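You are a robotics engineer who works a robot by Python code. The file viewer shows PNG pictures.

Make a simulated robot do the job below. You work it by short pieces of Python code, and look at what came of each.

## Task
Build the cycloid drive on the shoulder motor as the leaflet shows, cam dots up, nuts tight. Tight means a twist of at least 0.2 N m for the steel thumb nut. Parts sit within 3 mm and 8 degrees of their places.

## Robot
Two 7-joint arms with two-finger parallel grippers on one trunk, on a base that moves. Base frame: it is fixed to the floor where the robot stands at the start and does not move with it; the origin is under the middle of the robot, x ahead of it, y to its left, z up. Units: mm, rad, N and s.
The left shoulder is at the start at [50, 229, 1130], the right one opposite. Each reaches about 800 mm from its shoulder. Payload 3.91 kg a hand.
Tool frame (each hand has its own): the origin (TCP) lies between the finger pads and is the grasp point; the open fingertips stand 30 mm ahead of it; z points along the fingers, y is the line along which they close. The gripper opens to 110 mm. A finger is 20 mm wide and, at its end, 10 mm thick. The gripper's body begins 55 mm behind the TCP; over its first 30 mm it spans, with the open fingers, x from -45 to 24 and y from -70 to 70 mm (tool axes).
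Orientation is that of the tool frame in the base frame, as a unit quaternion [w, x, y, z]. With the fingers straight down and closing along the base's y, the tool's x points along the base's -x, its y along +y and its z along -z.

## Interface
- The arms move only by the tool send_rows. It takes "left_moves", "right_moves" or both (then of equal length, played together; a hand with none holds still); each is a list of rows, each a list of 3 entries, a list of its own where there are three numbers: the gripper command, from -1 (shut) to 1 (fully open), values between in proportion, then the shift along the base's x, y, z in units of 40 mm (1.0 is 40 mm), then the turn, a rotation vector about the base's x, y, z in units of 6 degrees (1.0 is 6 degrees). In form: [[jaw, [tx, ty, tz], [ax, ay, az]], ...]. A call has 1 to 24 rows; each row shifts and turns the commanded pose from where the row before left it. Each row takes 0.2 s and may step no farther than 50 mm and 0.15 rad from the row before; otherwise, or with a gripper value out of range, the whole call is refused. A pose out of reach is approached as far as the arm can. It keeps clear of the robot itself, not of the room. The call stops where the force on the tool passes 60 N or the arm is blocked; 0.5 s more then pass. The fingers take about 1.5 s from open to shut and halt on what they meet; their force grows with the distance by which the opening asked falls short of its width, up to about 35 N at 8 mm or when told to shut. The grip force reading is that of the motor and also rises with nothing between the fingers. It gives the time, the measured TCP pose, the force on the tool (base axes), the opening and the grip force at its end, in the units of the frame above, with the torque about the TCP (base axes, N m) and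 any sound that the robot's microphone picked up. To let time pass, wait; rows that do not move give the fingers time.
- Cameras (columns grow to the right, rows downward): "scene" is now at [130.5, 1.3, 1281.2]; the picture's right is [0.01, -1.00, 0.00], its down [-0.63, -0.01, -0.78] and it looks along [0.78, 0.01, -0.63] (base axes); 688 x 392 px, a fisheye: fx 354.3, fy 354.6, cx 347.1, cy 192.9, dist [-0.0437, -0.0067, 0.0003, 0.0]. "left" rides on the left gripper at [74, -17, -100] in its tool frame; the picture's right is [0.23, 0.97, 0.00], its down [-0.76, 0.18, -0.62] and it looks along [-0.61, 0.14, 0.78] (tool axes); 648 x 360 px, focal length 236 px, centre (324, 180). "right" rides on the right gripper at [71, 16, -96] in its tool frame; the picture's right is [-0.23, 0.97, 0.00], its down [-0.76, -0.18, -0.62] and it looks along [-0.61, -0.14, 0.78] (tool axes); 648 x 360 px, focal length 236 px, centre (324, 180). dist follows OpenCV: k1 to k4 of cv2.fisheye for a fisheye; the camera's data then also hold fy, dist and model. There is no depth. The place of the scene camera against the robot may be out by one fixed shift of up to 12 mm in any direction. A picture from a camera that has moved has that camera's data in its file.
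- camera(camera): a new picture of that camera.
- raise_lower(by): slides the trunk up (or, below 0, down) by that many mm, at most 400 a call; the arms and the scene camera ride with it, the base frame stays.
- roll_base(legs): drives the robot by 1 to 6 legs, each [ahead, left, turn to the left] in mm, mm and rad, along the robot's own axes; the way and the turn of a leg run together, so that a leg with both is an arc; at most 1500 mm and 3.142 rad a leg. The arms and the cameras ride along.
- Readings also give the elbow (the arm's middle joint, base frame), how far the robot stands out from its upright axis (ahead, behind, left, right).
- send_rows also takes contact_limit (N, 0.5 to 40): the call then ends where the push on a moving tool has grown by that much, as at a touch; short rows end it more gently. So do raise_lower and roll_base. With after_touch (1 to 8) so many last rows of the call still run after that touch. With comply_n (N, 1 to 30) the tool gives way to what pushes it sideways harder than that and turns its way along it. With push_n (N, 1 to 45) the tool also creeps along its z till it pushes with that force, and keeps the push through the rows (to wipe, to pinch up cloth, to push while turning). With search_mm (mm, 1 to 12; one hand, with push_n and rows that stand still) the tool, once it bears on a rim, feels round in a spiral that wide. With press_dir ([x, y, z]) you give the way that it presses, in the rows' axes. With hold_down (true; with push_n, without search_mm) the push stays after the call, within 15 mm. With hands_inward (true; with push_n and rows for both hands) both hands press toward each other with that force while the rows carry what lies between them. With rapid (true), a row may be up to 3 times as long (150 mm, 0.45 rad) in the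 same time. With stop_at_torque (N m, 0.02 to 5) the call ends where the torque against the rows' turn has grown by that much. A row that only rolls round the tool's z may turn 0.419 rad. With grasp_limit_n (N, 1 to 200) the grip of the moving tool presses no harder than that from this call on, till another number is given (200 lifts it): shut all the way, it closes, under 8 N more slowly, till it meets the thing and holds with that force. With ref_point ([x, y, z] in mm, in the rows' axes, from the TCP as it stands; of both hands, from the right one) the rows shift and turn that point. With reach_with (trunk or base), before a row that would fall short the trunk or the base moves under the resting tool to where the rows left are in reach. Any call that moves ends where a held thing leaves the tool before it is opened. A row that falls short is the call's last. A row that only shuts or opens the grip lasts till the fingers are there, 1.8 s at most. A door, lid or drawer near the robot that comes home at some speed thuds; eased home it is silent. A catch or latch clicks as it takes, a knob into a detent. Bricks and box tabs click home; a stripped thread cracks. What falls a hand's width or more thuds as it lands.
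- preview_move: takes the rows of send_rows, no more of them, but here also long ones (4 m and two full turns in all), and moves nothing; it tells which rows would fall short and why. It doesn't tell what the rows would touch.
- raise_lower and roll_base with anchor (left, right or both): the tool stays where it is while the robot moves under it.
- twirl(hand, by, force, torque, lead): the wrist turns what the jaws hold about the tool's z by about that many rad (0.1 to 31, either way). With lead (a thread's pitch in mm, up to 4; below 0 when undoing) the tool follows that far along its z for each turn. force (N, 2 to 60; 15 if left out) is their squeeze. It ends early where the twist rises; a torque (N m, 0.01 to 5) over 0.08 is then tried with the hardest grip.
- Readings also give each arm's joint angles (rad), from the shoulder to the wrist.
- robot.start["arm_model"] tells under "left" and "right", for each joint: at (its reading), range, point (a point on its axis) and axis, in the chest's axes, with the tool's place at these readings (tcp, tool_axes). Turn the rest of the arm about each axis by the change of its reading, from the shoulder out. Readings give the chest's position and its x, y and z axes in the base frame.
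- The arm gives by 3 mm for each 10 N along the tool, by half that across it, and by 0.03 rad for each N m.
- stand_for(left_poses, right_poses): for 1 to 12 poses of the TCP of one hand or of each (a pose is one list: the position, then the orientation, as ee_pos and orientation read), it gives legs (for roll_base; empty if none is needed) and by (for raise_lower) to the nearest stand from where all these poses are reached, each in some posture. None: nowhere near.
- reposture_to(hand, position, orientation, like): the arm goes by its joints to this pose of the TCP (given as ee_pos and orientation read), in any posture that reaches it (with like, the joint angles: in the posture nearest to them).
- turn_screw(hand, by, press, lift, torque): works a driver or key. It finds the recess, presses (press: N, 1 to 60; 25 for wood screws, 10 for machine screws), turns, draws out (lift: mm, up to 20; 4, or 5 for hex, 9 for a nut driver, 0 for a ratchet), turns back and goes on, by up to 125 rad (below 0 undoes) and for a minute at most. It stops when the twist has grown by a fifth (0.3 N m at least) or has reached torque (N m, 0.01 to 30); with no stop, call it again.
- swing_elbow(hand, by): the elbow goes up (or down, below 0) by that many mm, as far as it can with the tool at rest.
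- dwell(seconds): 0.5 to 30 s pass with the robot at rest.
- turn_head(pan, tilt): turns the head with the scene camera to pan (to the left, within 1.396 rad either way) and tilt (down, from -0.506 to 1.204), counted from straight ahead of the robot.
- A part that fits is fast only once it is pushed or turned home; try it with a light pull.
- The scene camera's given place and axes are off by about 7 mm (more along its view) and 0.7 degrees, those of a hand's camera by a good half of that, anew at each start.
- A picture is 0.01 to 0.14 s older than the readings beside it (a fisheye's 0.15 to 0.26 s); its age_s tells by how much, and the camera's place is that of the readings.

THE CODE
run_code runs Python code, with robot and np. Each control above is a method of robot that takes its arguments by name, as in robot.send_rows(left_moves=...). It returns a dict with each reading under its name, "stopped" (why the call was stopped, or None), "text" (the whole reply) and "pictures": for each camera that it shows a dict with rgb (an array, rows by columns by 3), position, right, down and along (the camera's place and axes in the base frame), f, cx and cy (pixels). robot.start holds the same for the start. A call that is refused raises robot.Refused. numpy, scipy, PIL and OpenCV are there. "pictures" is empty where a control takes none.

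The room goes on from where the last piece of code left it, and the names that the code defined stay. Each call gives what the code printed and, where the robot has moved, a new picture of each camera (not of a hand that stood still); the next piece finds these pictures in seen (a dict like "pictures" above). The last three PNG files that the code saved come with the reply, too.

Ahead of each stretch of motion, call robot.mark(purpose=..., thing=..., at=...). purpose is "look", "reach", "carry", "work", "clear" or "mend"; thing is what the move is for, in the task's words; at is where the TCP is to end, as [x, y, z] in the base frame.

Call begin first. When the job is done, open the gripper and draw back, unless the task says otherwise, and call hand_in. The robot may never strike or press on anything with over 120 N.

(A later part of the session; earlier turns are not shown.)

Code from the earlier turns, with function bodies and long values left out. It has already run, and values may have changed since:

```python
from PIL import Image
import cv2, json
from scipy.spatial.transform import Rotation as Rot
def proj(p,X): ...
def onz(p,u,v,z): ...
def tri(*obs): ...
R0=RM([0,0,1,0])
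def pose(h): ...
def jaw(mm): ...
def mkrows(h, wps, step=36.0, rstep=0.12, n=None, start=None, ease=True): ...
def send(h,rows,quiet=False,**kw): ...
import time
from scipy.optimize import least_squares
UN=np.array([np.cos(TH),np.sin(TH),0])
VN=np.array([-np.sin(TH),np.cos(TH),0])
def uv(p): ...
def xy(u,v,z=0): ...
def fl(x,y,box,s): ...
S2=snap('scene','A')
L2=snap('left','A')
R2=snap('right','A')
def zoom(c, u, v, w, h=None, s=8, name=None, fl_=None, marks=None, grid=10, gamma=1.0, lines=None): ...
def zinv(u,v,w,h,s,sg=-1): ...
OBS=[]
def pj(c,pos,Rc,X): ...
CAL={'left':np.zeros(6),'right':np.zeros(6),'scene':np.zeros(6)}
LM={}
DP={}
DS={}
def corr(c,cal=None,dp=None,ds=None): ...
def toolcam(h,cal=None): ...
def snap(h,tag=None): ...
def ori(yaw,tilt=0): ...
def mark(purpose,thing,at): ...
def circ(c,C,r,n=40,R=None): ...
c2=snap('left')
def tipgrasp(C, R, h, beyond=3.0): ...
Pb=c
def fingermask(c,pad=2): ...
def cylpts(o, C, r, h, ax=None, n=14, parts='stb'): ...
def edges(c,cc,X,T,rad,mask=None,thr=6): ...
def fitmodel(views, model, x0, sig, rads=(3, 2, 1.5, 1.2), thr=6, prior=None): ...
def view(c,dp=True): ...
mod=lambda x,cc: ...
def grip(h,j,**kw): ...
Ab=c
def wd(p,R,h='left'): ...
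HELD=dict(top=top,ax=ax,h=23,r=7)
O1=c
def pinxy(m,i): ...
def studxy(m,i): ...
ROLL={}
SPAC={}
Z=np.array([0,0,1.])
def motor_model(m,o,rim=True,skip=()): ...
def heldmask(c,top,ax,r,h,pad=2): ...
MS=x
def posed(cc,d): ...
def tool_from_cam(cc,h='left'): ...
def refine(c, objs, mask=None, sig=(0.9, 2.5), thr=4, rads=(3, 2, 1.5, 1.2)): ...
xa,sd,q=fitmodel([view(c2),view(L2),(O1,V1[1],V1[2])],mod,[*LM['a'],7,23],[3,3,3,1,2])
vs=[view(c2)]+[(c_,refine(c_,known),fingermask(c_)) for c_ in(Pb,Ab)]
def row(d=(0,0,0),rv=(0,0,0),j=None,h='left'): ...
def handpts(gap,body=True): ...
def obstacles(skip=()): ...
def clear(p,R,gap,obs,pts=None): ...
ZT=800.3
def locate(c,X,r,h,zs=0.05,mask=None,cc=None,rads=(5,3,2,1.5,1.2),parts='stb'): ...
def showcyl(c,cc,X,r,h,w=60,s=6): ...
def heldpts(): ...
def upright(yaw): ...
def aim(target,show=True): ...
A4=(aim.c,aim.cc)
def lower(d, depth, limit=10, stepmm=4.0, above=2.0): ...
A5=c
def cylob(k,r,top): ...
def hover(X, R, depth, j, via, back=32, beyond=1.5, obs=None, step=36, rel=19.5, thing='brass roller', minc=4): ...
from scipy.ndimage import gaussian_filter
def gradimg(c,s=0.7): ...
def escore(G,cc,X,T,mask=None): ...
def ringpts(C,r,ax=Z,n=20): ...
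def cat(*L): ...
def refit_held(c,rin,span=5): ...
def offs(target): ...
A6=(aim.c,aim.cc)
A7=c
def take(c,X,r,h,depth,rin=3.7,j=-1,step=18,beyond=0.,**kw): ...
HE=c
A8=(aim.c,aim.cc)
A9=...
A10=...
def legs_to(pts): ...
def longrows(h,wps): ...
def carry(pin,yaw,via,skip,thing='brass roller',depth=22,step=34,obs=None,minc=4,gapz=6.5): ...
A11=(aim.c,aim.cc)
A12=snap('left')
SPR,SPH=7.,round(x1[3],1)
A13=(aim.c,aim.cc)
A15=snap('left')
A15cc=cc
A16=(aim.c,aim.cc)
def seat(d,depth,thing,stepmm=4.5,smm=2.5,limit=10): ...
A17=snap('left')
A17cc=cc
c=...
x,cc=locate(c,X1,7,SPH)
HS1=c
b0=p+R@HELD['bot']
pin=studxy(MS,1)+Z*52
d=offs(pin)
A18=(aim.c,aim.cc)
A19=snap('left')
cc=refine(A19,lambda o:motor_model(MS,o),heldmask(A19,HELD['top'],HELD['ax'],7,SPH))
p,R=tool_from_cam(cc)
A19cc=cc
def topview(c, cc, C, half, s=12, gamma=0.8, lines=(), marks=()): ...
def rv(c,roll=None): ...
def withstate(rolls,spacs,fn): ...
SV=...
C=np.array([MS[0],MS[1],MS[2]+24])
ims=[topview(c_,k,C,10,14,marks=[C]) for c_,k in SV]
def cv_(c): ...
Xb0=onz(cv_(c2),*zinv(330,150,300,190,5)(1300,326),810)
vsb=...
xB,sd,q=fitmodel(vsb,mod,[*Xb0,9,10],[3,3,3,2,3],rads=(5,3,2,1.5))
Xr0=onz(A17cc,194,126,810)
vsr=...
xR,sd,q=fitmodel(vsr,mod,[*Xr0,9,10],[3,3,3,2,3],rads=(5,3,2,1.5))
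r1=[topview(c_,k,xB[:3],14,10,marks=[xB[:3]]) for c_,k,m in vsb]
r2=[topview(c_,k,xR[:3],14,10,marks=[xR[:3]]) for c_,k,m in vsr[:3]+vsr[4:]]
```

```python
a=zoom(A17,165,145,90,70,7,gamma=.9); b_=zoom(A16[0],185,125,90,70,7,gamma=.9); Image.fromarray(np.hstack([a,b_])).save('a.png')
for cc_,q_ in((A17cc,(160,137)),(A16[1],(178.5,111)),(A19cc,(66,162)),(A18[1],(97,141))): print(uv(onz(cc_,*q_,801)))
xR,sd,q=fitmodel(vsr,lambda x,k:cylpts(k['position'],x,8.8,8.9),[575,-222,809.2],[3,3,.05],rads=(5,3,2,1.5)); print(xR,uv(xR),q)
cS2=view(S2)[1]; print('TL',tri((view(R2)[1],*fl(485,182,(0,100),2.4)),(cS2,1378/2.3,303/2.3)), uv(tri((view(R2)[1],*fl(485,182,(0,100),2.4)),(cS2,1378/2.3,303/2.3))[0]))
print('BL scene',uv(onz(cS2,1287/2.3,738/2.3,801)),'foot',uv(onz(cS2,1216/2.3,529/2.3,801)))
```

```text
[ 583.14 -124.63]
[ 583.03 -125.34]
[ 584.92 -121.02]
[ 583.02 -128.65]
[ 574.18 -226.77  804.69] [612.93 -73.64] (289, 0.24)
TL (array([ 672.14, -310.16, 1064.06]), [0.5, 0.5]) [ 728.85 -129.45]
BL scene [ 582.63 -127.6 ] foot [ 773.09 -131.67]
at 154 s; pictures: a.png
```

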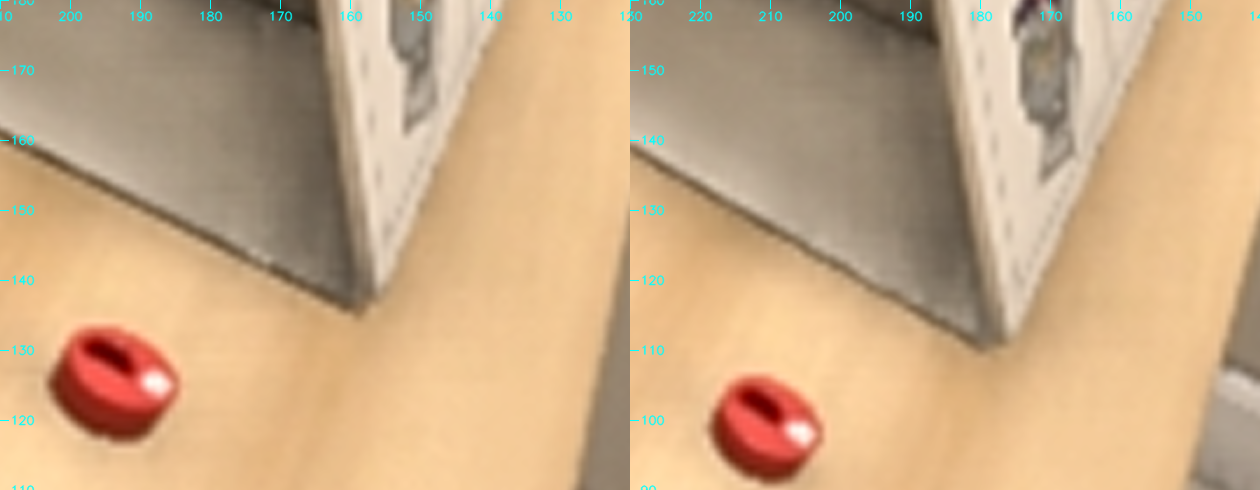

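```python
def rob(r,f): return np.sign(r)*f*np.sqrt(np.log1p((r/f)**2))
def fitmodel(views,model,x0,sig,rads=(3,2,1.5,1.2),thr=6,prior=None):
    x0=np.array(x0,float); x=x0.copy(); sig=np.array(sig,float); xp=x0 if prior is None else np.array(prior,float)
    for rad in rads:
        D=[edges(c,cc,*model(x,cc),rad,m,thr) for c,cc,m in views]
        def res(y): return np.concatenate([rob((np.sum((proj(cc,model(y,cc)[0])-E)*nn,1)[ok])/0.3,max(1.5,rad)) for (c,cc,m),(E,nn,ok) in zip(views,D)]+[(y-xp)/sig])
        so=least_squares(res,x,x_scale=np.minimum(sig,1)); x=so.x
    rr=res(x)[:-len(x)]*0.3; sd=np.sqrt(np.diag(np.linalg.pinv(so.jac.T@so.jac)))
    fitmodel.E=[E[ok] for E,nn,ok in D]
    return x,sd,(len(rr),round(float(np.median(np.abs(rr))),2))
QUADS={'leaflet':(xy(581,-124,801),-VN*420,xy(148,0,263)),'leaflet2':(xy(947,224,801),VN*422,xy(148,0,259)),'box':(xy(958,-260,800),UN*160,Z*150),'boxf':(xy(958,-260,800),-VN*200,Z*150),'prop':(xy(640,-175,801),UN*100,Z*130)}
def qdist(X):
    best=(1e9,None)
    for k,(o,a,b) in QUADS.items():
        s_=np.clip((X-o)@a/(a@a),0,1); t_=np.clip((X-o)@b/(b@b),0,1); d=np.linalg.norm(X-o-s_[:,None]*a-t_[:,None]*b,axis=1).min()
        if d<best[0]: best=(round(float(d),1),k)
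    return best
_clear=clear
def clear(p,R,gap,obs,pts=None):
    pts=handpts(gap) if pts is None else pts
    return min(_clear(p,R,gap,obs,pts),qdist(pts@R.T+p))
XR=np.array([575,-220,809.2]); FLAT=165.25; SH=np.array([MS[0],MS[1],MS[2]])
for yaw in(-105,-90,-75,-60,-45,-30):
    out=[]
    for tilt in(0,5,8):
        R=ori(yaw,tilt); a_=clear(tipgrasp(XR,R,802.3,0),R,30,obstacles())
        R2_=ori(yaw+95,tilt); Cc=SH+3*np.array([np.cos(np.radians(255.25)),np.sin(np.radians(255.25)),0])
        out.append((a_,clear(tipgrasp(Cc,R2_,892,0),R2_,22,obstacles(['plate','shaft']))))
    print(yaw,out)
```

```text
-105 [((7.0, 'leaflet'), (1.0, 'p3')), ((18.2, 'leaflet'), (0.4, 'p3')), ((24.3, 'leaflet'), (0.2, 'p3'))]
-90 [((14.6, 'leaflet'), (1.0, 'p3')), ((22.6, 'leaflet'), (-0.1, 'p3')), ((27.5, 'leaflet'), (-0.8, 'p3'))]
-75 [((12.8, 'leaflet'), (1.0, 'p4')), ((21.1, 'leaflet'), (-0.1, 'p3')), ((26.1, 'leaflet'), (-0.8, 'p3'))]
-60 [((7.5, 'leaflet'), (1.0, 'p4')), ((15.8, 'leaflet'), (-0.1, 'p1')), ((20.8, 'leaflet'), (-0.8, 'p1'))]
-45 [((1.2, 'leaflet'), (1.0, 'p4')), ((7.5, 'leaflet'), (0.1, 'p4')), ((12.5, 'leaflet'), (-0.0, 'p4'))]
-30 [((0.1, 'leaflet'), (1.0, 'p5')), ((0.3, 'leaflet'), (-0.1, 'p4')), ((2.4, 'leaflet'), (-0.8, 'p4'))]
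at 154 s; pictures: none, as the robot has not moved
```

```python
FB=[(4,30,10.5,10),(-15,4,18,11.5),(-55,-15,23,13)]
p,R=pose('left'); Rg=ori(-90,0); g=tipgrasp(XR,Rg,802.3)
c=hover(XR,Rg,7,32,[(p+[0,0,56],R,None),(np.array([610,-140,985]),ori(-85),jaw(32)),(g+[0,6,75],Rg,None)],back=30,minc=1.5,thing='red cam')
x,cc=locate(c,XR,8.8,8.9); 
Image.fromarray(np.hstack([showcyl(c,cc,x,8.8,8.9,s=7),topview(c,cc,x,14,15,marks=[x])])).save('a.png')
```

```text
rows 11 min clearance (15.2, 's1') at row 0.0 wrist dist 311 500
at grasp (14.6, 'leaflet') every row is in reach
t=157.2 pos=[ 574.6 -218.7  863.3] ypr=[-89.92  -0.57  -0.24] gap=31.8 grip=0.1 F=[-0.8, 0.4, 0.4] T=[-0.01, 0.02, 0.0] elbow=[717.1, 43.5, 1091.0] j7=-2.583 []
located [ 573.46 -224.57  809.2 ] off [-1.54 -4.57 -0.  ] sd [0.04 0.07] (56, 0.17)
at 157 s; pictures: scene, left, a.png
```

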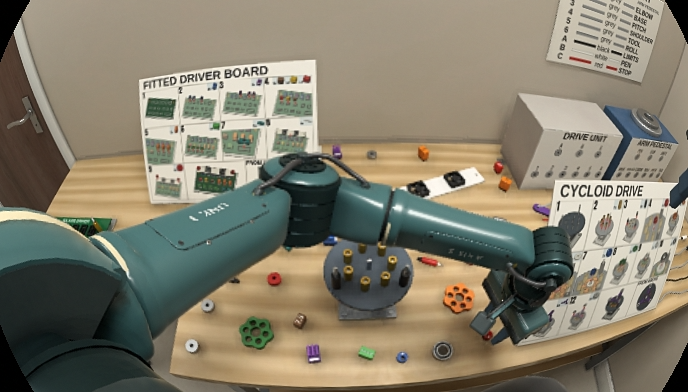

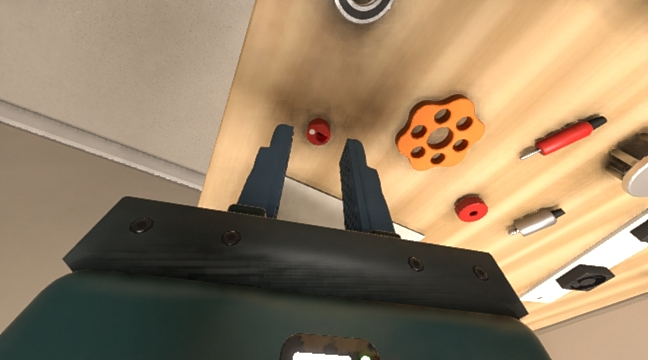

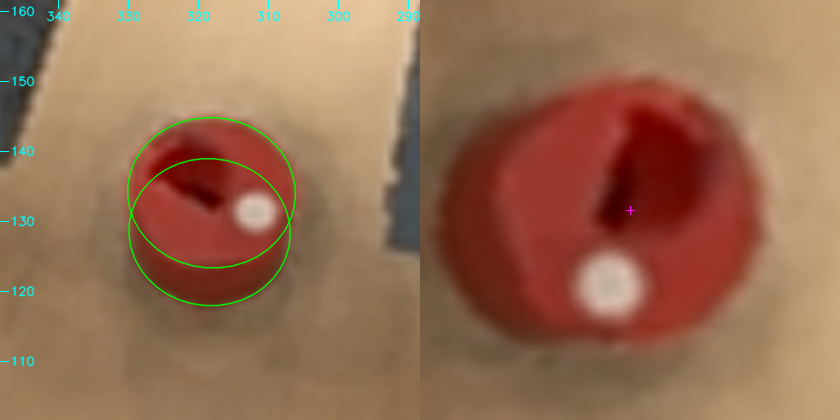

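```python
HR=c; XR=x
def blob(c,cc,C,R=None,half=11,s=10,kind='white'):
    # centroid of the white dot on the plane through C (axes R)
    R=np.eye(3) if R is None else R; g_=np.arange(-half,half,1/s); xx,yy=np.meshgrid(g_,g_); W=C+xx.ravel()[:,None]*R[:,0]+yy.ravel()[:,None]*R[:,1]
    q=proj(cc,W).astype(np.float32).reshape(len(g_),len(g_),2); im=cv2.remap(c['rgb'].astype(np.float32),q[...,0],q[...,1],cv2.INTER_CUBIC)
    v=im.min(2)*(np.hypot(xx,yy)<8.0); k=np.unravel_index(gaussian_filter(v,s).argmax(),v.shape); cx,cy=xx[k],yy[k]
    for it in range(4):
        near=np.hypot(xx-cx,yy-cy)<3.0; lo=np.percentile(v[near&(v>0)],10); hi=v[near].max(); w=np.clip((v-lo)/(hi-lo)-0.35,0,0.3)*near
        cx,cy=(w*xx).sum()/w.sum(),(w*yy).sum()/w.sum()
    return np.array([cx,cy])
dt=blob(c,cc,x); print('dot',dt,np.degrees(np.arctan2(dt[1],dt[0])),np.hypot(*dt)); ang0=np.degrees(np.arctan2(dt[1],dt[0]))
pH,RH=tool_from_cam(cc)
take(c,x,8.8,8.9,7.0,rin=0)
c=take.c; tc=toolcam('left')
Rp_=np.stack([[-1,0,0],[0,1,0],[0,0,-1]],1).astype(float)
dt=blob(c,tc,HELD['top'],Rp_); print('dot in hand',dt,np.degrees(np.arctan2(dt[1],dt[0])),np.hypot(*dt),'expected',ang0-np.degrees(np.arctan2(-RH[1,0],-RH[0,0])))
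def handview(c,half=14,s=15,C=None,**kw):
    # top view in hand axes: up = away from the camera, left = tool +y
    tc=toolcam('left'); Rc=np.stack([tc['right'],tc['down'],tc['along']],1); k=pj(tc,Rp_.T@tc['position'],Rp_.T@Rc,None); C=Rp_.T@(HELD['top'] if C is None else C)
    return topview(c,k,C,half,s,**kw)
Ch=Rp_.T@HELD['top']
Image.fromarray(handview(c,gamma=.7,marks=[Ch,Ch+[*dt,0]],lines=[ringpts(Ch,8.8,n=60)[0]])).save('b.png')
```

```text
dot [-5.03  1.29] 165.59022224089827 5.194277153397844
located [ 573.45 -224.56  809.19] off [-0.01  0.01 -0.  ] sd [0.04 0.07] (56, 0.16)
t=158.8 pos=[ 576.4 -225.6  832.5] ypr=[-89.84  -0.41  -0.08] gap=16.9 grip=35.1 F=[0.1, 0.0, -0.7] T=[-0.02, 0.02, 0.0] elbow=[700.6, 43.7, 1079.3] j7=-2.635 []
held bottom [ 0.82  0.18 31.5 ] x [-0.51  0.16  0.  ] (22, 0.16)
dot in hand [-1.12 -5.07] -102.43190049284298 5.192889467672512 expected 255.51949500689244
at 159 s; pictures: scene, left, a.png, b.png
```

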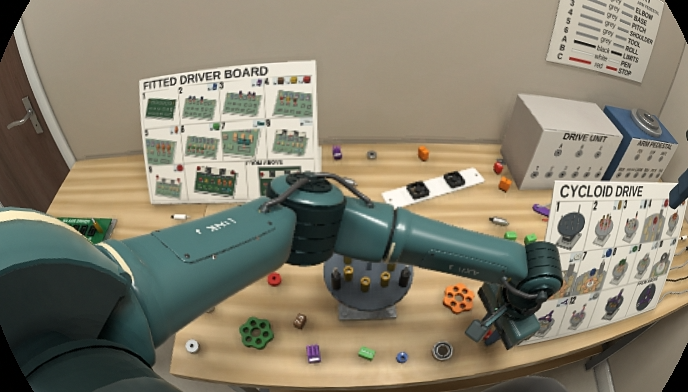

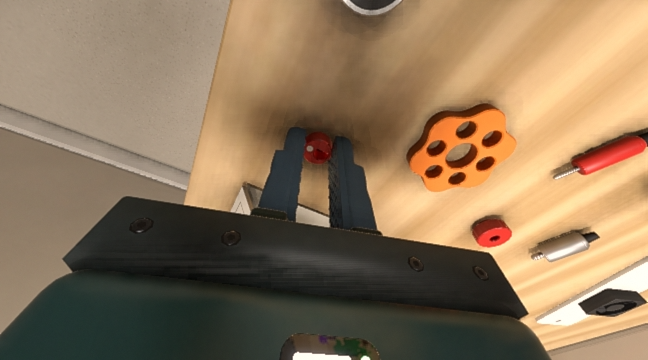

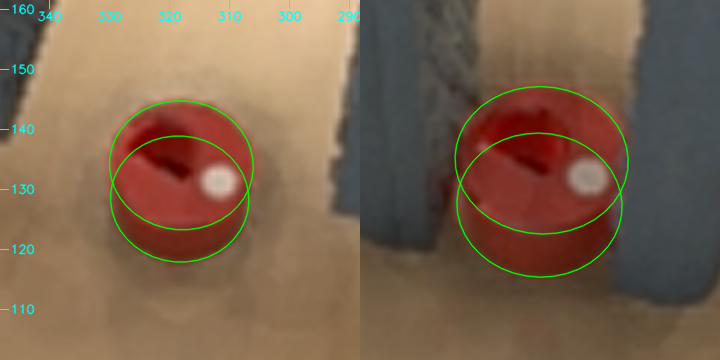

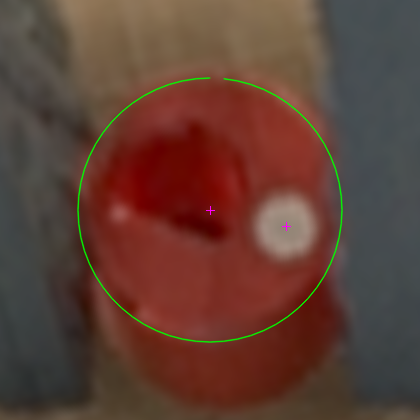

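```python
HRh=c
def discprof(Rr,e,rr,n=72,phase=0.):
    # cycloid disc outline; phase = direction of a valley
    t=np.linspace(0,2*np.pi,n,endpoint=False); N=7
    def pt(t):
        P_=np.stack([Rr*np.cos(t)-e*np.cos(N*t),Rr*np.sin(t)-e*np.sin(N*t)],1); D=np.stack([-Rr*np.sin(t)+e*N*np.sin(N*t),Rr*np.cos(t)-e*N*np.cos(N*t)],1)
        D/=np.linalg.norm(D,axis=1)[:,None]; return P_+rr*np.stack([-D[:,1],D[:,0]],1),D
    P_,D=pt(t); c_,s_=np.cos(phase),np.sin(phase); M=np.array([[c_,s_],[-s_,c_]])
    return np.c_[P_@M,np.zeros(n)],np.c_[D@M,np.zeros(n)]
def disc_model(C,ph,o,e,rr,rh,Rh,rc,th,hph=0.,Rm=None,bottom=True,ref=None):
    Rm=np.eye(3) if Rm is None else Rm
    P_,D=discprof(36.1,e,rr,72,ph); P0,D0=discprof(36.1,2.5,7.2,72,ph if ref is None else ref[1]); C0=C if ref is None else ref[0]
    nrm=np.c_[D0[:,1],-D0[:,0],0*D0[:,0]]; vw=(o-C0)@Rm-P0; vw[:,2]=0; facing=(nrm*vw).sum(1)/np.linalg.norm(vw,axis=1)>0.25
    L=[(P_,D)]
    if bottom: L.append((P_[facing]-[0,0,th],D[facing]))
    L.append(ringpts(np.zeros(3),rc,n=20))
    for k in range(6): a=ph+hph+k*np.pi/3; L.append(ringpts(Rh*np.array([np.cos(a),np.sin(a),0]),rh,n=12))
    X,T=cat(*L); return C+X@Rm.T,T@Rm.T
def finddisc(c,cc,X0,hph,shape,span=6,ph0=None):
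    G=gradimg(c,1.0); m=fingermask(c); phs=np.radians(np.arange(0,60,5)) if ph0 is None else [ph0]
    best=max((escore(G,cc,*disc_model(X0+[a,b,0],ph,cc['position'],*shape,hph,bottom=False),m),a,b,ph) for a in np.arange(-span,span+.1,1.5) for b in np.arange(-span,span+.1,1.5) for ph in phs)
    return X0+[best[1],best[2],0],best[3]
cc=cv_(HR); X0=onz(cc,440,136,808); shape=(2.5,7.2,5.2,17.5,9,8)
X0,ph=finddisc(HR,cc,X0,0,shape,span=3); print(X0,np.degrees(ph)); ref=(X0.copy(),ph)
for c_ in(HR,HRh):
    k=cv_(c_); X1,_=finddisc(c_,k,X0,0,shape,span=3,ph0=ph)
    xd,sd,q=fitmodel([(c_,k,fingermask(c_))],lambda x,k:disc_model(np.array([x[0],x[1],ZT+x[8]]),x[2],k['position'],*x[3:9],ref=ref),[X1[0],X1[1],ph,*shape],[3,3,.1,1,2,2,2,2,2])
    print(xd,np.degrees(xd[2]),sd,q)
u,v=proj(k,[xd[0],xd[1],808])[0]; zoom(c_,u,v,130,110,7,'a.png',marks=proj(k,disc_model(np.array([xd[0],xd[1],ZT+xd[8]]),xd[2],k['position'],*xd[3:9],ref=ref)[0]),grid=0)
```

```text
[ 663.17 -206.62  808.  ] 55.0
[ 662.03 -206.69    0.97    2.46    7.4     5.43   18.07    9.31    8.18] 55.38593733421291 [0.08 0.06 0.   0.04 0.05 0.03 0.04 0.06 0.13] (184, 0.08)
[ 662.46 -206.46    0.97    2.45    7.48    5.39   18.08    9.26    8.16] 55.4275402353764 [0.07 0.05 0.   0.03 0.04 0.03 0.04 0.05 0.09] (186, 0.08)
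at 159 s; pictures: a.png
```

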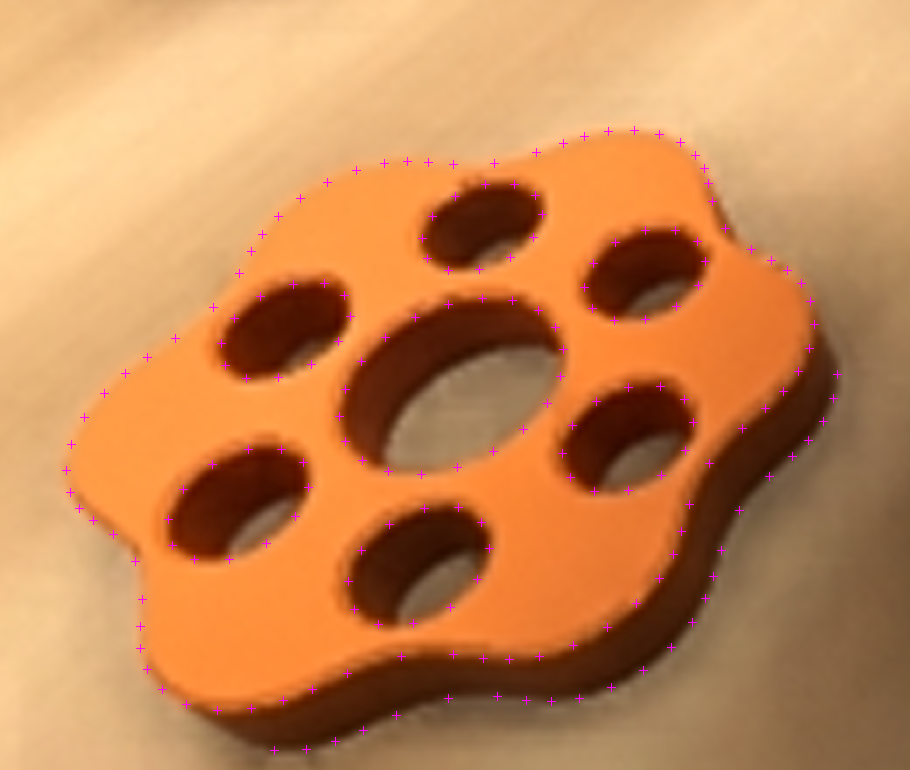

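```python
XO=np.array([662.3,-206.6,808.3]); PHO=np.radians(55.4); DSH=(2.47,7.45,5.4,18.07,9.28,8.1)
def shaftpts(o,x,ref=None):
    # x: cx,cy,r,flat,h,angle
    C=np.array([x[0],x[1],MS[2]]); a0=np.arccos(x[3]/x[2]); a=x[5]+np.linspace(a0,2*np.pi-a0,40); poly=np.stack([np.cos(a),np.sin(a),0*a],1)*x[2]
    d=C-o; d[2]=0; d/=np.linalg.norm(d); sd_=np.array([-d[1],d[0],0]); X=[];T=[]
    for sg in(1,-1):
        k=poly[np.argmax(sg*poly@sd_)]
        for z in np.linspace(2,x[4]-2.5,10): X.append(C+k+Z*z); T.append(Z)
    nf=np.array([np.cos(x[5]),np.sin(x[5]),0])
    for t in np.linspace(.2,.8,6): X.append(C+poly[0]*t+poly[-1]*(1-t)); T.append(np.cross(Z,nf))
    b=np.arctan2(d[1],d[0])+np.linspace(-.7,.7,5)
    for t in b: X.append(C+Z*x[4]+(x[2]-.5)*np.array([np.cos(t),np.sin(t),0])); T.append(np.array([-np.sin(t),np.cos(t),0]))
    return np.array(X),np.array(T)
xs,sd,q=fitmodel([(c_,k,fingermask(c_)) for c_,k in SV],lambda x,k:shaftpts(k['position'],x),[MS[0],MS[1],4,2,24,np.radians(FLAT)],[1,1,.5,.7,2,.1],rads=(2,1.5,1.2),thr=3)
print(xs,np.degrees(xs[5]),sd,np.degrees(sd[5]),q,MS[:2])
HELD['r']=9.; im=refit_held(HRh,0,span=1.5); dt=blob(HRh,toolcam('left'),HELD['top'],Rp_); print(np.degrees(np.arctan2(dt[1],dt[0])))
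```

```text
[726.65 -49.45   3.94   1.6   24.15   2.85] 163.45906958848138 [0.06 0.05 0.02 0.08 0.12 0.02] 1.2203377691966424 (256, 0.16) [727.02 -49.63]
held bottom [ 0.69  0.12 31.5 ] x [0.13 0.11 0.  ] (23, 0.18)
-103.93778116993647
at 159 s; pictures: none, as the robot has not moved
```

```python
SH=np.array([726.75,-49.5,MS[2]])
dang=-103.7; dtool=Rp_@np.array([np.cos(np.radians(dang)),np.sin(np.radians(dang)),0])
HELD['bot']=HELD['top']-HELD['ax']*8.9-2.5*dtool; HELD['ax']=np.array([0,0,-1.]); print(HELD)
yawP=FLAT+90-dang-360; print(yawP)
p,R=pose('left'); b0=p+R@HELD['bot']; pin=SH+Z*24.2
d=carry(pin,yawP,[(b0+[-2,22,60],ori(-88)),(np.array([610,-140,950]),ori(-60)),(np.array([715,-55,955]),ori(-12))],['shaft'],thing='red cam',depth=23,minc=4,gapz=5.5,step=36)
p,R=tool_from_cam(aim.cc); w=R@dtool; print('dot world',np.degrees(np.arctan2(w[1],w[0]))%360)
```

```text
{'top': array([ 0.61,  0.11, 22.6 ]), 'ax': array([ 0.,  0., -1.]), 'h': 8.9, 'r': 9.0, 'bot': array([ 0.1 ,  2.55, 31.5 ])}
-1.0500000000000114
at seat (3.7, 'p3') every row is in reach
rows 16 min clearance (10.6, 's2') at row 10.5 wrist dist 365 508
t=162.5 pos=[726.3 -51.8 950.2] ypr=[-1.15 -0.11  0.34] gap=16.9 grip=35.3 F=[-0.6, 0.5, -0.5] T=[0.01, 0.03, 0.01] elbow=[810.9, 235.8, 1122.2] j7=-1.236 []
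pose shift [  0.21   2.56   0.34 -11.43   3.56  -8.72] n 167 med 0.3359673012800136
offset to target [ 1.06 -1.38 -2.66] lean [0.05 0.36]
dot world 254.61208008923313
at 162 s; pictures: scene, left, b.png
```

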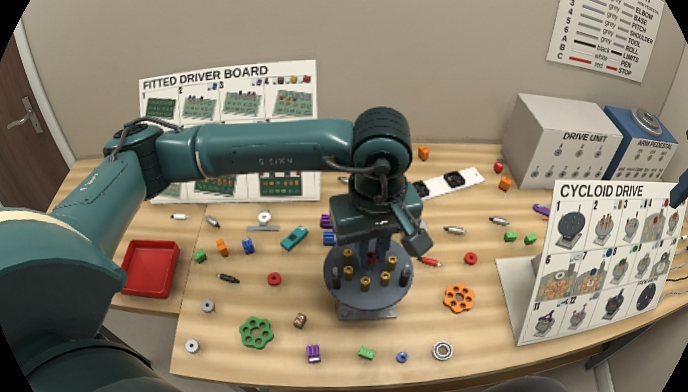

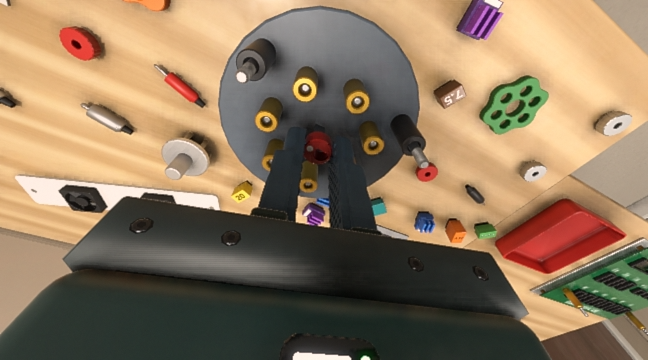

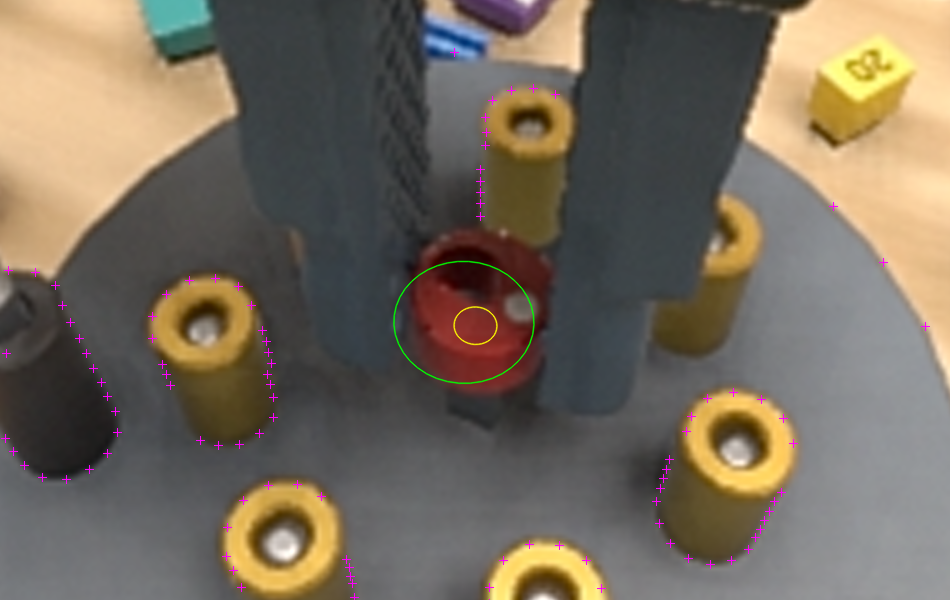

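```python
AR=(aim.c,aim.cc)
def dpoly(z,r=3.95,fl_=1.7,ang=FLAT):
    a0=np.arccos(fl_/r); a=np.radians(ang)+np.linspace(a0,2*np.pi-a0,30); P_=SH+np.stack([r*np.cos(a),r*np.sin(a),0*a+z],1); return np.r_[P_,P_[:1]]
cc=aim.cc; u,v=proj(cc,SH+Z*10)[0]
zoom(aim.c,u,v,130,100,9,'a.png',gamma=.6,grid=0,lines=[proj(cc,dpoly(0)),(proj(cc,dpoly(24)),(255,255,0))]+[circ(cc,pinxy(MS,i)+Z*z,7) for i in(1,2,6,7) for z in(0,23)])
```

```text
at 162 s; pictures: a.png
```

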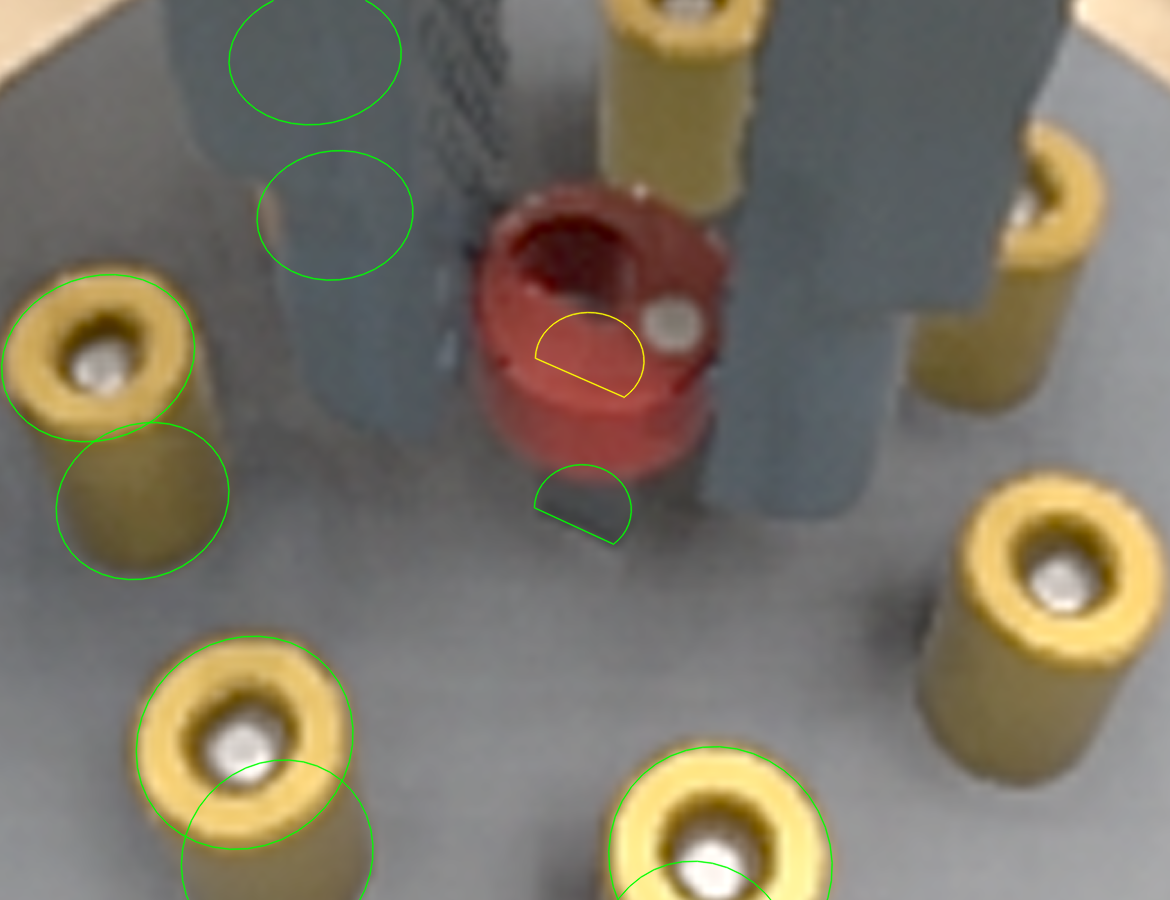

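```python
RH_=23.; RR_=7.
def motor_model(m,o,rim=True,skip=(),rh=None,rr=None,sph=None,occl=True):
    rh=RH_ if rh is None else rh; rr=RR_ if rr is None else rr; sph=SPH if sph is None else sph; L=[]
    for i in range(1,8):
        if i in ROLL:
            C=pinxy(m,i)+Z*rh; L.append(cylpts(o,C,rr,rh,n=6,parts='sb' if not BURIED else 's')); L.append(cylpts(o,C,rr-.3,rh,n=8,parts='t'))
        else: L.append(cylpts(o,pinxy(m,i)+Z*m[6],m[5],m[6],n=5,parts='sb'))
    for i in range(1,4):
        if i in SPAC: L.append(cylpts(o,studxy(m,i)+Z*sph,SPR,sph,n=7))
        else: L.append(cylpts(o,studxy(m,i)+Z*35,m[9],35,n=6,parts='sb'))
    return cat(*L)
BURIED=False
allr=[1,2,3,4,5,6,7]
SET=[(O1,[],[]),(A4[0],[1],[]),(A5,[1],[]),(A6[0],[1,4],[]),(A7,[1,4],[]),(A8[0],[1,4,3],[]),(A9,[1,4,3],[]),(A10,[1,4,3,5,7],[]),(A11[0],[1,4,3,5,7,2],[]),(A12,[1,4,3,5,7,2],[]),(A13[0],allr,[]),(A15,allr,[]),(A16[0],allr,[3]),(A17,allr,[3]),(A18[0],allr,[2,3]),(A19,allr,[2,3]),(AR[0],allr,[1,2,3])]
def msk(c): m=fingermask(c); m[112:175,300:340]=1; return m
dps=[]
import io,contextlib
for c_,ro,sp in SET:
    with contextlib.redirect_stdout(io.StringIO()): k=withstate(ro,sp,lambda:refine(c_,lambda o:motor_model(MS,o),msk(c_),rads=(4,3,2,1.5),sig=(1.3,2.5)))
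    k0=corr(c_); Ra=np.stack([k['right'],k['down'],k['along']],1)@np.stack([k0['right'],k0['down'],k0['along']],1).T
    dps.append(np.r_[k['position']-k0['position'],Rot.from_matrix(Ra).as_rotvec()*1000])
from scipy.sparse import lil_matrix
def joint(x):
    idx=[0,1,2,3,4,5,7,8,9]
    def un(x):
        m=MS.copy(); m[idx]=x[:9]; return m,x[9:12],x[12:18],x[18:].reshape(-1,6)
    def geo(j,x):
        m,sh,cal,dp=un(x); c_,ro,sp=SET[j]; k=posed(corr(c_,cal),dp[j])
        return k,withstate(ro,sp,lambda:motor_model(m,k['position'],rh=sh[0],rr=sh[1],sph=sh[2]))
    D=[]
    for j in range(len(SET)): k,(X,T)=geo(j,x); D.append(edges(SET[j][0],k,X,T,1.4,msk(SET[j][0]),4))
    cal0=CAL['left'].copy(); FO=[o for o in OBS if o[1][0]=='F']
    def res(y):
        out=[]
        for j,(E,nn,ok) in enumerate(D): k,(X,T)=geo(j,y); out.append(np.r_[rob(np.sum((proj(k,X)-E)*nn,1)[ok]/0.6,1.),un(y)[3][j]/([.8]*3+[3.]*3)])
        cal=y[12:18]; X=np.array([[0,0,25.],[0,0,40]]); 
        out.append(np.r_[(proj(toolcam('left',cal),X)-proj(toolcam('left',cal0),X)).ravel()/0.3,(cal-cal0)/[2,2,1.5,6,6,6]])
        return np.concatenate(out)
    S_=lil_matrix((len(res(x)),len(x)),dtype=int); S_[:,:18]=1; o=0
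    for j,(E,nn,ok) in enumerate(D): S_[o:o+ok.sum()+6,18+6*j:24+6*j]=1; o+=ok.sum()+6
    so=least_squares(res,x,jac_sparsity=S_,x_scale='jac',max_nfev=12,tr_options=dict(atol=1e-10,btol=1e-10,maxiter=2000))
    return so.x,un(so.x),so.cost
x=np.r_[MS[[0,1,2,3,4,5,7,8,9]],23,7,SPH,CAL['left'],np.concatenate(dps)]
t0=time.time()
for it in range(2): x,(m_,sh,cal,dp),cost=joint(x); print(m_,np.degrees(m_[[3,7]]),sh,cal,cost,time.time()-t0)
print(dp.std(0),dp.mean(0),dp[-1],CAL['left'])
```

```text
[726.99 -49.6  890.88   2.66  35.98   2.96  21.5    1.84  59.03   2.83  50.    71.46] [152.43 105.16] [23.83  6.86 32.  ] [ 4.02 -0.08 -1.57  0.92  1.05 -2.34] 276.7502180488291 40.964651107788086
[726.95 -49.55 890.94   2.66  35.96   2.97  21.5    1.84  59.     2.83  50.    71.46] [152.44 105.17] [23.92  6.85 32.02] [ 3.96 -0.05 -1.58  1.11  1.4  -2.21] 282.2853704107062 78.92396235466003
[0.41 0.51 0.6  1.09 1.36 1.64] [ 0.   -0.    0.   -0.16  0.21 -0.04] [ 0.06  0.42  0.59  0.66  0.47 -2.95] [ 3.7  -1.05 -1.99 -5.62  3.17 -2.77]
at 162 s; pictures: none, as the robot has not moved
```

```python
MS=m_.copy(); MS[3]=np.radians(152.38); MS[7]=np.radians(105.24); RH_,RR_,SPH,SPR=23.95,6.87,32.0,7.0; CAL['left']=cal.copy(); DP.clear(); DS.clear(); DS[0]=np.array([-2.5,-.4,-1.35])
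CC={SET[j][0]['id']:posed(corr(SET[j][0]),dp[j]) for j in range(len(SET))}
SV=[(c_,CC[c_['id']]) for c_,k in SV]
xs,sd,q=fitmodel([(c_,k,fingermask(c_)) for c_,k in SV],lambda x,k:shaftpts(k['position'],x),[MS[0],MS[1],4,1.7,24,np.radians(FLAT)],[1,1,.5,.7,2,.1],rads=(2,1.5,1.2),thr=3)
print('shaft',xs,np.degrees(xs[5]),q)
SH=np.array([MS[0],MS[1],MS[2]])
# table height from rollers and spacers seen at the grasp spots
for nm,cs,X,h in(('a',(c2,Pb,L2,O1),xa[:3],24),('e',(HE,HS1,L2,A4[0]),[958.3,162,824],24),('sp1',(HE,HS1,A4[0],A8[0]),[954,35.3,832],32)):
    x_,sd,q=fitmodel([(c_,CC.get(c_['id'],corr(c_)),fingermask(c_)) for c_ in cs],lambda x,k:cylpts(k['position'],x,6.9,h),X,[3,3,3],rads=(4,3,2)); print(nm,x_,x_[2]-h,q)
x_,sd,q=fitmodel([(c_,CC.get(c_['id'],corr(c_)),fingermask(c_)) for c_ in(c2,Pb,Ab,A19,A18[0])],mod,xB,[3,3,3,1,1]); print('blue',x_,q); xB=x_
p,R=tool_from_cam(corr(HRh)); print(p,HRh['tcp'])
```

```text
shaft [726.55 -49.37   3.91   1.8   23.61   2.84] 162.70591042563646 (269, 0.18)
a [738.75  57.45 823.09] 799.0933462896586 (215, 0.34)
e [957.1  162.6  825.14] 801.1424384654005 (113, 0.48)
sp1 [953.61  35.64 831.63] 799.6304239678066 (220, 0.32)
blue [592.81 -67.69 808.1    8.86   8.67] (235, 0.19)
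[ 575.35 -224.9   831.41] [ 576.4 -225.6  832.5]
at 162 s; pictures: none, as the robot has not moved
```

```python
ZT=799.7; SH=np.array([726.75,-49.45,MS[2]]); pin=SH+Z*23.7
HELD['top']=np.array([0.6,0,22.8]); im=refit_held(AR[0],0,span=2)
dt=blob(AR[0],toolcam('left'),HELD['top'],Rp_); print(np.degrees(np.arctan2(dt[1],dt[0])))
im=refit_held(HRh,0,span=2); HELD['bot']=HELD['top']-HELD['ax']*8.9-2.5*dtool
d=aim(pin); p,R=tool_from_cam(aim.cc); w=R@dtool; print('dot world',np.degrees(np.arctan2(w[1],w[0]))%360)
if np.hypot(*d[:2])<3:
    mark('work','red cam',pose('left')[0]+d-Z*23)
    dep=lower(d,23.0,limit=8,stepmm=3,above=1.5)
    c=snap('left'); zoom(c,320,140,110,90,6,'a.png',gamma=.6,grid=0)
```

```text
held bottom [ 0.56  0.2  31.7 ] x [0.04 0.2  0.  ] (26, 0.24)
-104.17334499325838
held bottom [ 0.43  0.12 31.7 ] x [0.13 0.12 0.  ] (25, 0.27)
pose shift [ 0.05  0.75  0.73 -0.88  0.78 -4.53] n 149 med 0.22353125316508088
offset to target [ 0.64 -1.23 -2.81] lean [-0.11 -0.25]
dot world 254.85212774100845
t=164.9 pos=[726.7 -52.4 924.8] ypr=[-1.26 -0.22  0.46] gap=16.9 grip=35.3 F=[0.0, 0.6, -0.1] T=[0.01, -0.02, -0.01] elbow=[806.9, 232.9, 1108.4] j7=-1.253 []
moved [  0.4  -0.6 -25.4] depth 22.6 of 23.0
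at 165 s; pictures: scene, left, a.png
```

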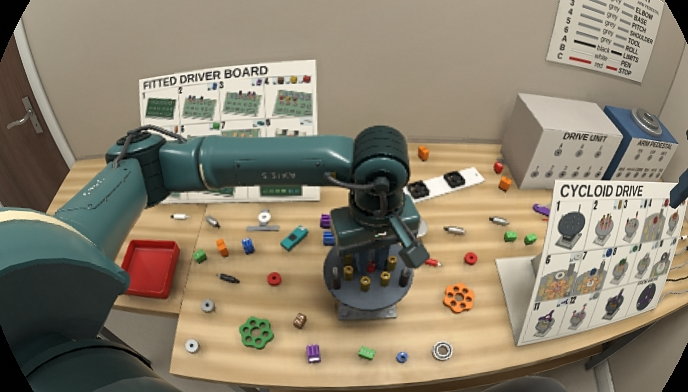

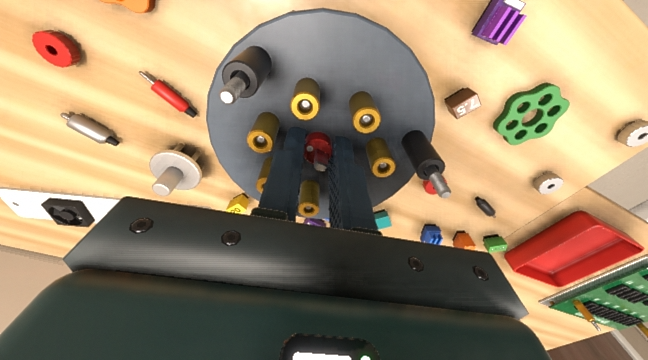

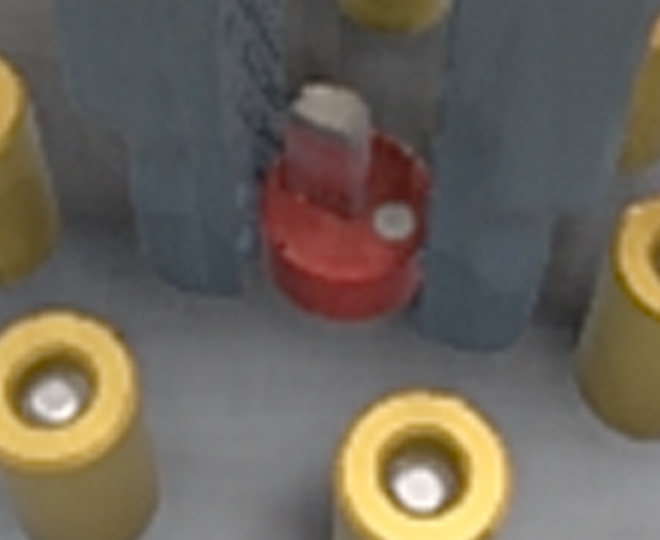

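```python
AR2=c
XO[2]=ZT+8.1
for yaw in(-154.6,-94.6,-34.6,25.4):
    R=ori(yaw); g=tipgrasp(XO,R,XO[2]-4.2); print(yaw,_clear(g,R,66,obstacles()),qdist(handpts(66)@R.T+g),qdist(handpts(66)@R.T+g+Z*60),wd(g,R))
print([ (k,np.round(uv(v_),0)) for k,v_ in LM.items() if k in('red2','bearing')])
```

```text
-154.6 (28.2, 'plate') (25.1, 'leaflet') (5.3, 'leaflet') 515
-94.6 (11.6, 'sp2') (33.6, 'leaflet') (39.7, 'leaflet') 515
-34.6 (25.2, 'plate') (22.3, 'leaflet') (11.9, 'leaflet') 515
25.4 (20.5, 'plate') (2.4, 'leaflet') (12.3, 'leaflet') 515
[('bearing', array([596.,  15.])), ('red2', array([776., -74.]))]
at 165 s; pictures: none, as the robot has not moved
```

```python
p,R=pose('left'); Rg=ori(-34.6); g=tipgrasp(XO,Rg,XO[2]-4.2)
c=hover(XO,Rg,4.2,68,[(p+[0,0,62],R,None),(np.array([672,-160,982]),ori(-25),jaw(68)),(g+[4,14,85],Rg,None)],back=28,minc=1.5,thing='orange disc',rel=22)
def fitdisc(c,cc,X0,ph0,hph,span=4.5,mask=None,zs=.05,bottom=True,Rm=None):
    X1,ph=finddisc(c,cc,np.array(X0,float),hph,DSH,span=span,ph0=ph0); ref=(X1.copy(),ph)
    xd,sd,q=fitmodel([(c,cc,fingermask(c) if mask is None else mask)],lambda x,k:disc_model(x[:3],x[3],k['position'],*DSH,hph,ref=ref,bottom=bottom),[*X1,ph],[3,3,zs,.1])
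    print('disc',xd[:3],'valley',round(np.degrees(xd[3]),2),'sd',sd,q)
    u,v=proj(cc,xd[:3])[0]; im=zoom(c,u,v,150,120,5,marks=proj(cc,disc_model(xd[:3],xd[3],cc['position'],*DSH,hph,ref=ref,bottom=bottom)[0]),grid=0,gamma=.8)
    return xd,im
cc=corr(c); xd,im=fitdisc(c,cc,XO,PHO,0); Image.fromarray(im).save('a.png')
```

```text
rows 9 min clearance (9.7, 's2') at row 3.5 wrist dist 368 505
at grasp (22.3, 'leaflet') every row is in reach
t=167.9 pos=[ 663.8 -206.7  859.9] ypr=[-34.44   0.47  -0.03] gap=68.4 grip=0.0 F=[-0.4, 0.6, 0.4] T=[0.01, -0.02, 0.02] elbow=[747.8, 76.2, 1092.1] j7=-1.833 []
disc [ 663.51 -206.23  807.78] valley 55.34 sd [0.03 0.03 0.05 0.  ] (161, 0.19)
at 168 s; pictures: scene, left, a.png
```

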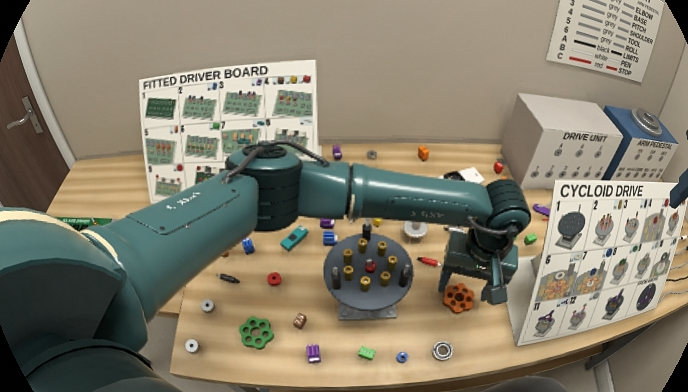

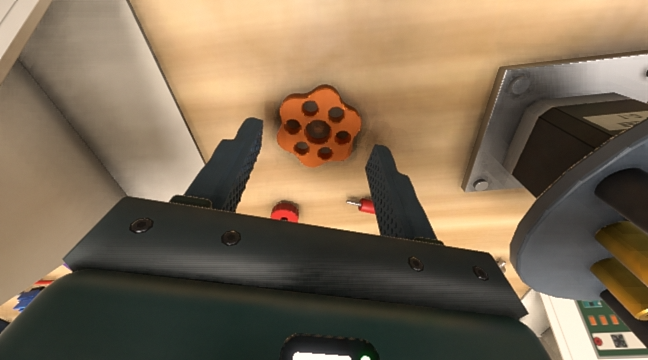

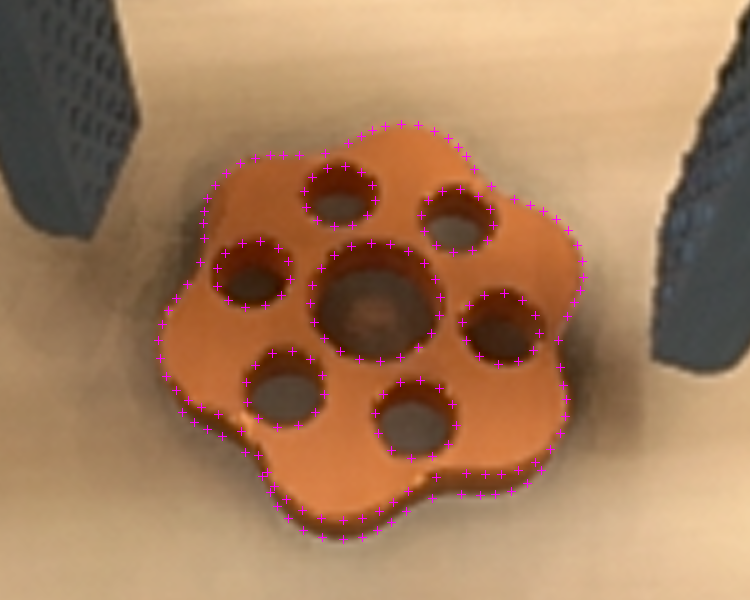

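```python
HO=c
xd2,_=fitdisc(c,cc,xd[:3],xd[3],0,span=0,zs=3)
p,Rt=tool_from_cam(cc); print(p,Rot.from_matrix(Rt@R0.T).as_euler('ZYX',degrees=True))
zt=0.5*(xd[2]+xd2[2]); xy_=0.5*(xd[:2]+xd2[:2]); g=np.r_[xy_,zt-4.2+30]
Rn=ori(np.degrees(xd[3])-90); p0,Rr=pose('left'); dR=Rn@Rt.T
send('left',mkrows('left',[(p0+g-p,dR@Rr,None)],step=16)+[row()])
c=snap('left'); cc=corr(c); xd3,im=fitdisc(c,cc,[*xy_,zt],xd[3],0,span=1.5,zs=3); p,Rt=tool_from_cam(cc); print('disc top in tool',Rt.T@(xd3[:3]-p),p); Image.fromarray(im).save('a.png')
```

```text
disc [ 663.62 -206.27  807.49] valley 55.37 sd [0.06 0.04 0.15 0.  ] (159, 0.17)
[ 662.59 -205.89  859.95] [-34.46   0.35  -0.03]
t=168.9 pos=[ 664.1 -205.5  832.3] ypr=[-34.44  -0.14  -0.08] gap=68.4 grip=0.0 F=[-0.5, 0.3, 0.1] T=[0.02, 0.0, 0.0] elbow=[736.2, 81.0, 1076.8] j7=-1.857 []
disc [ 663.14 -206.89  806.67] valley 55.35 sd [0.05 0.04 0.11 0.  ] (159, 0.18)
disc top in tool [ 0.16 -0.63 26.63] [ 663.61 -206.41  833.3 ]
at 169 s; pictures: scene, left, a.png
```

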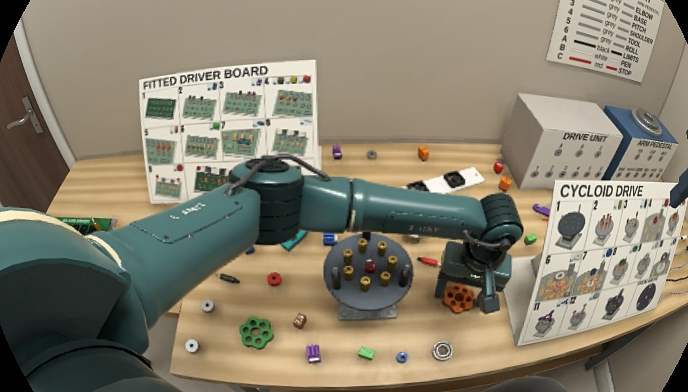

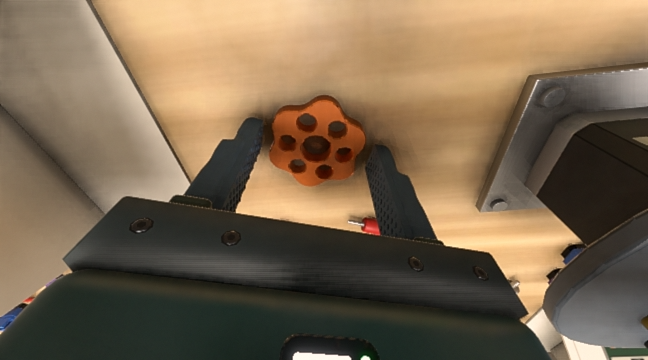

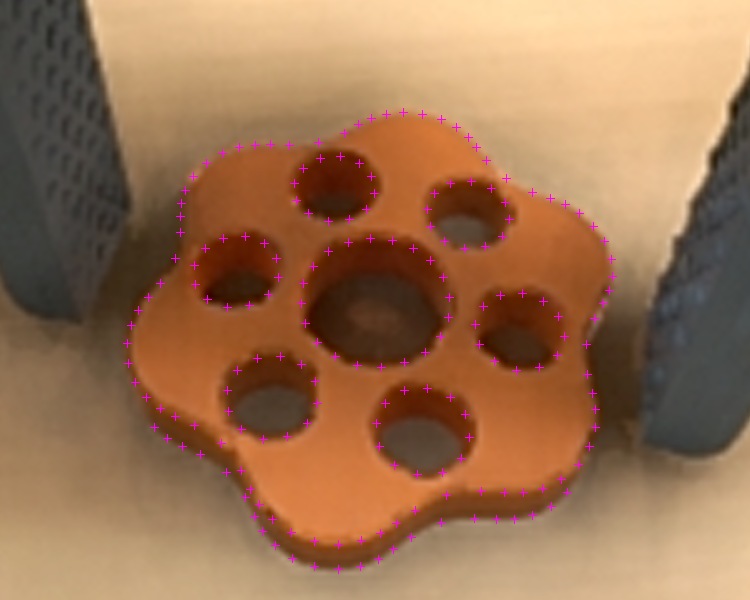

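```python
DSH=(2.47,7.45,5.38,18.0,9.25,8.05)
grip('left',-1)
def hand_cam():
    tc=toolcam('left'); Rc=np.stack([tc['right'],tc['down'],tc['along']],1); return pj(tc,Rp_.T@tc['position'],Rp_.T@Rc,None)
def helddisc(c,hph,X0=(0,0,-26.0),ph0=np.pi/2,tiltfree=True):
    # disc pose in hand axes (x ahead, y left, z up)
    k=hand_cam(); X1,ph=finddisc(c,k,np.array(X0,float),hph,DSH,span=1.5,ph0=ph0); ref=(X1.copy(),ph)
    md=lambda x,k:disc_model(x[:3],x[3],k['position'],*DSH,hph,ref=ref,Rm=Rot.from_rotvec([x[4],x[5],0]).as_matrix())
    x,sd,q=fitmodel([(c,k,fingermask(c,1))],md,[*X1,ph,0,0],[3,3,1.0,.1,.02,.03],rads=(2,1.5,1.2))
    print('held disc',x[:3],'valley',np.degrees(x[3]).round(2),'lean',np.degrees(x[4:]),'sd',sd[:3],np.degrees(sd[3:]),q)
    Rm=Rot.from_rotvec([x[4],x[5],0]).as_matrix(); HELD.update(top=Rp_@x[:3],ax=Rp_@Rm[:,2],h=8.05,r=31.,ph=x[3],Rm=Rm); HELD['bot']=HELD['top']-HELD['ax']*8.05
    u,v=proj(k,x[:3])[0]; return zoom(c,u,v,150,120,5,marks=proj(k,md(x,k)[0]),grid=0,gamma=.7)
c=snap('left'); im=helddisc(c,0); Image.fromarray(im).save('a.png'); HOh=c
```

```text
t=170.0 pos=[ 663.7 -205.7  832.4] ypr=[-34.69  -0.21  -0.29] gap=55.5 grip=34.8 F=[0.5, -0.4, -0.1] T=[0.03, 0.05, -0.03] elbow=[739.7, 80.8, 1078.9] j7=-1.861 []
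held disc [ -0.33   0.29 -26.25] valley 90.05 lean [0.09 0.63] sd [0.08 0.03 0.17] [0.12 0.23 0.2 ] (141, 0.14)
at 170 s; pictures: scene, left, a.png
```

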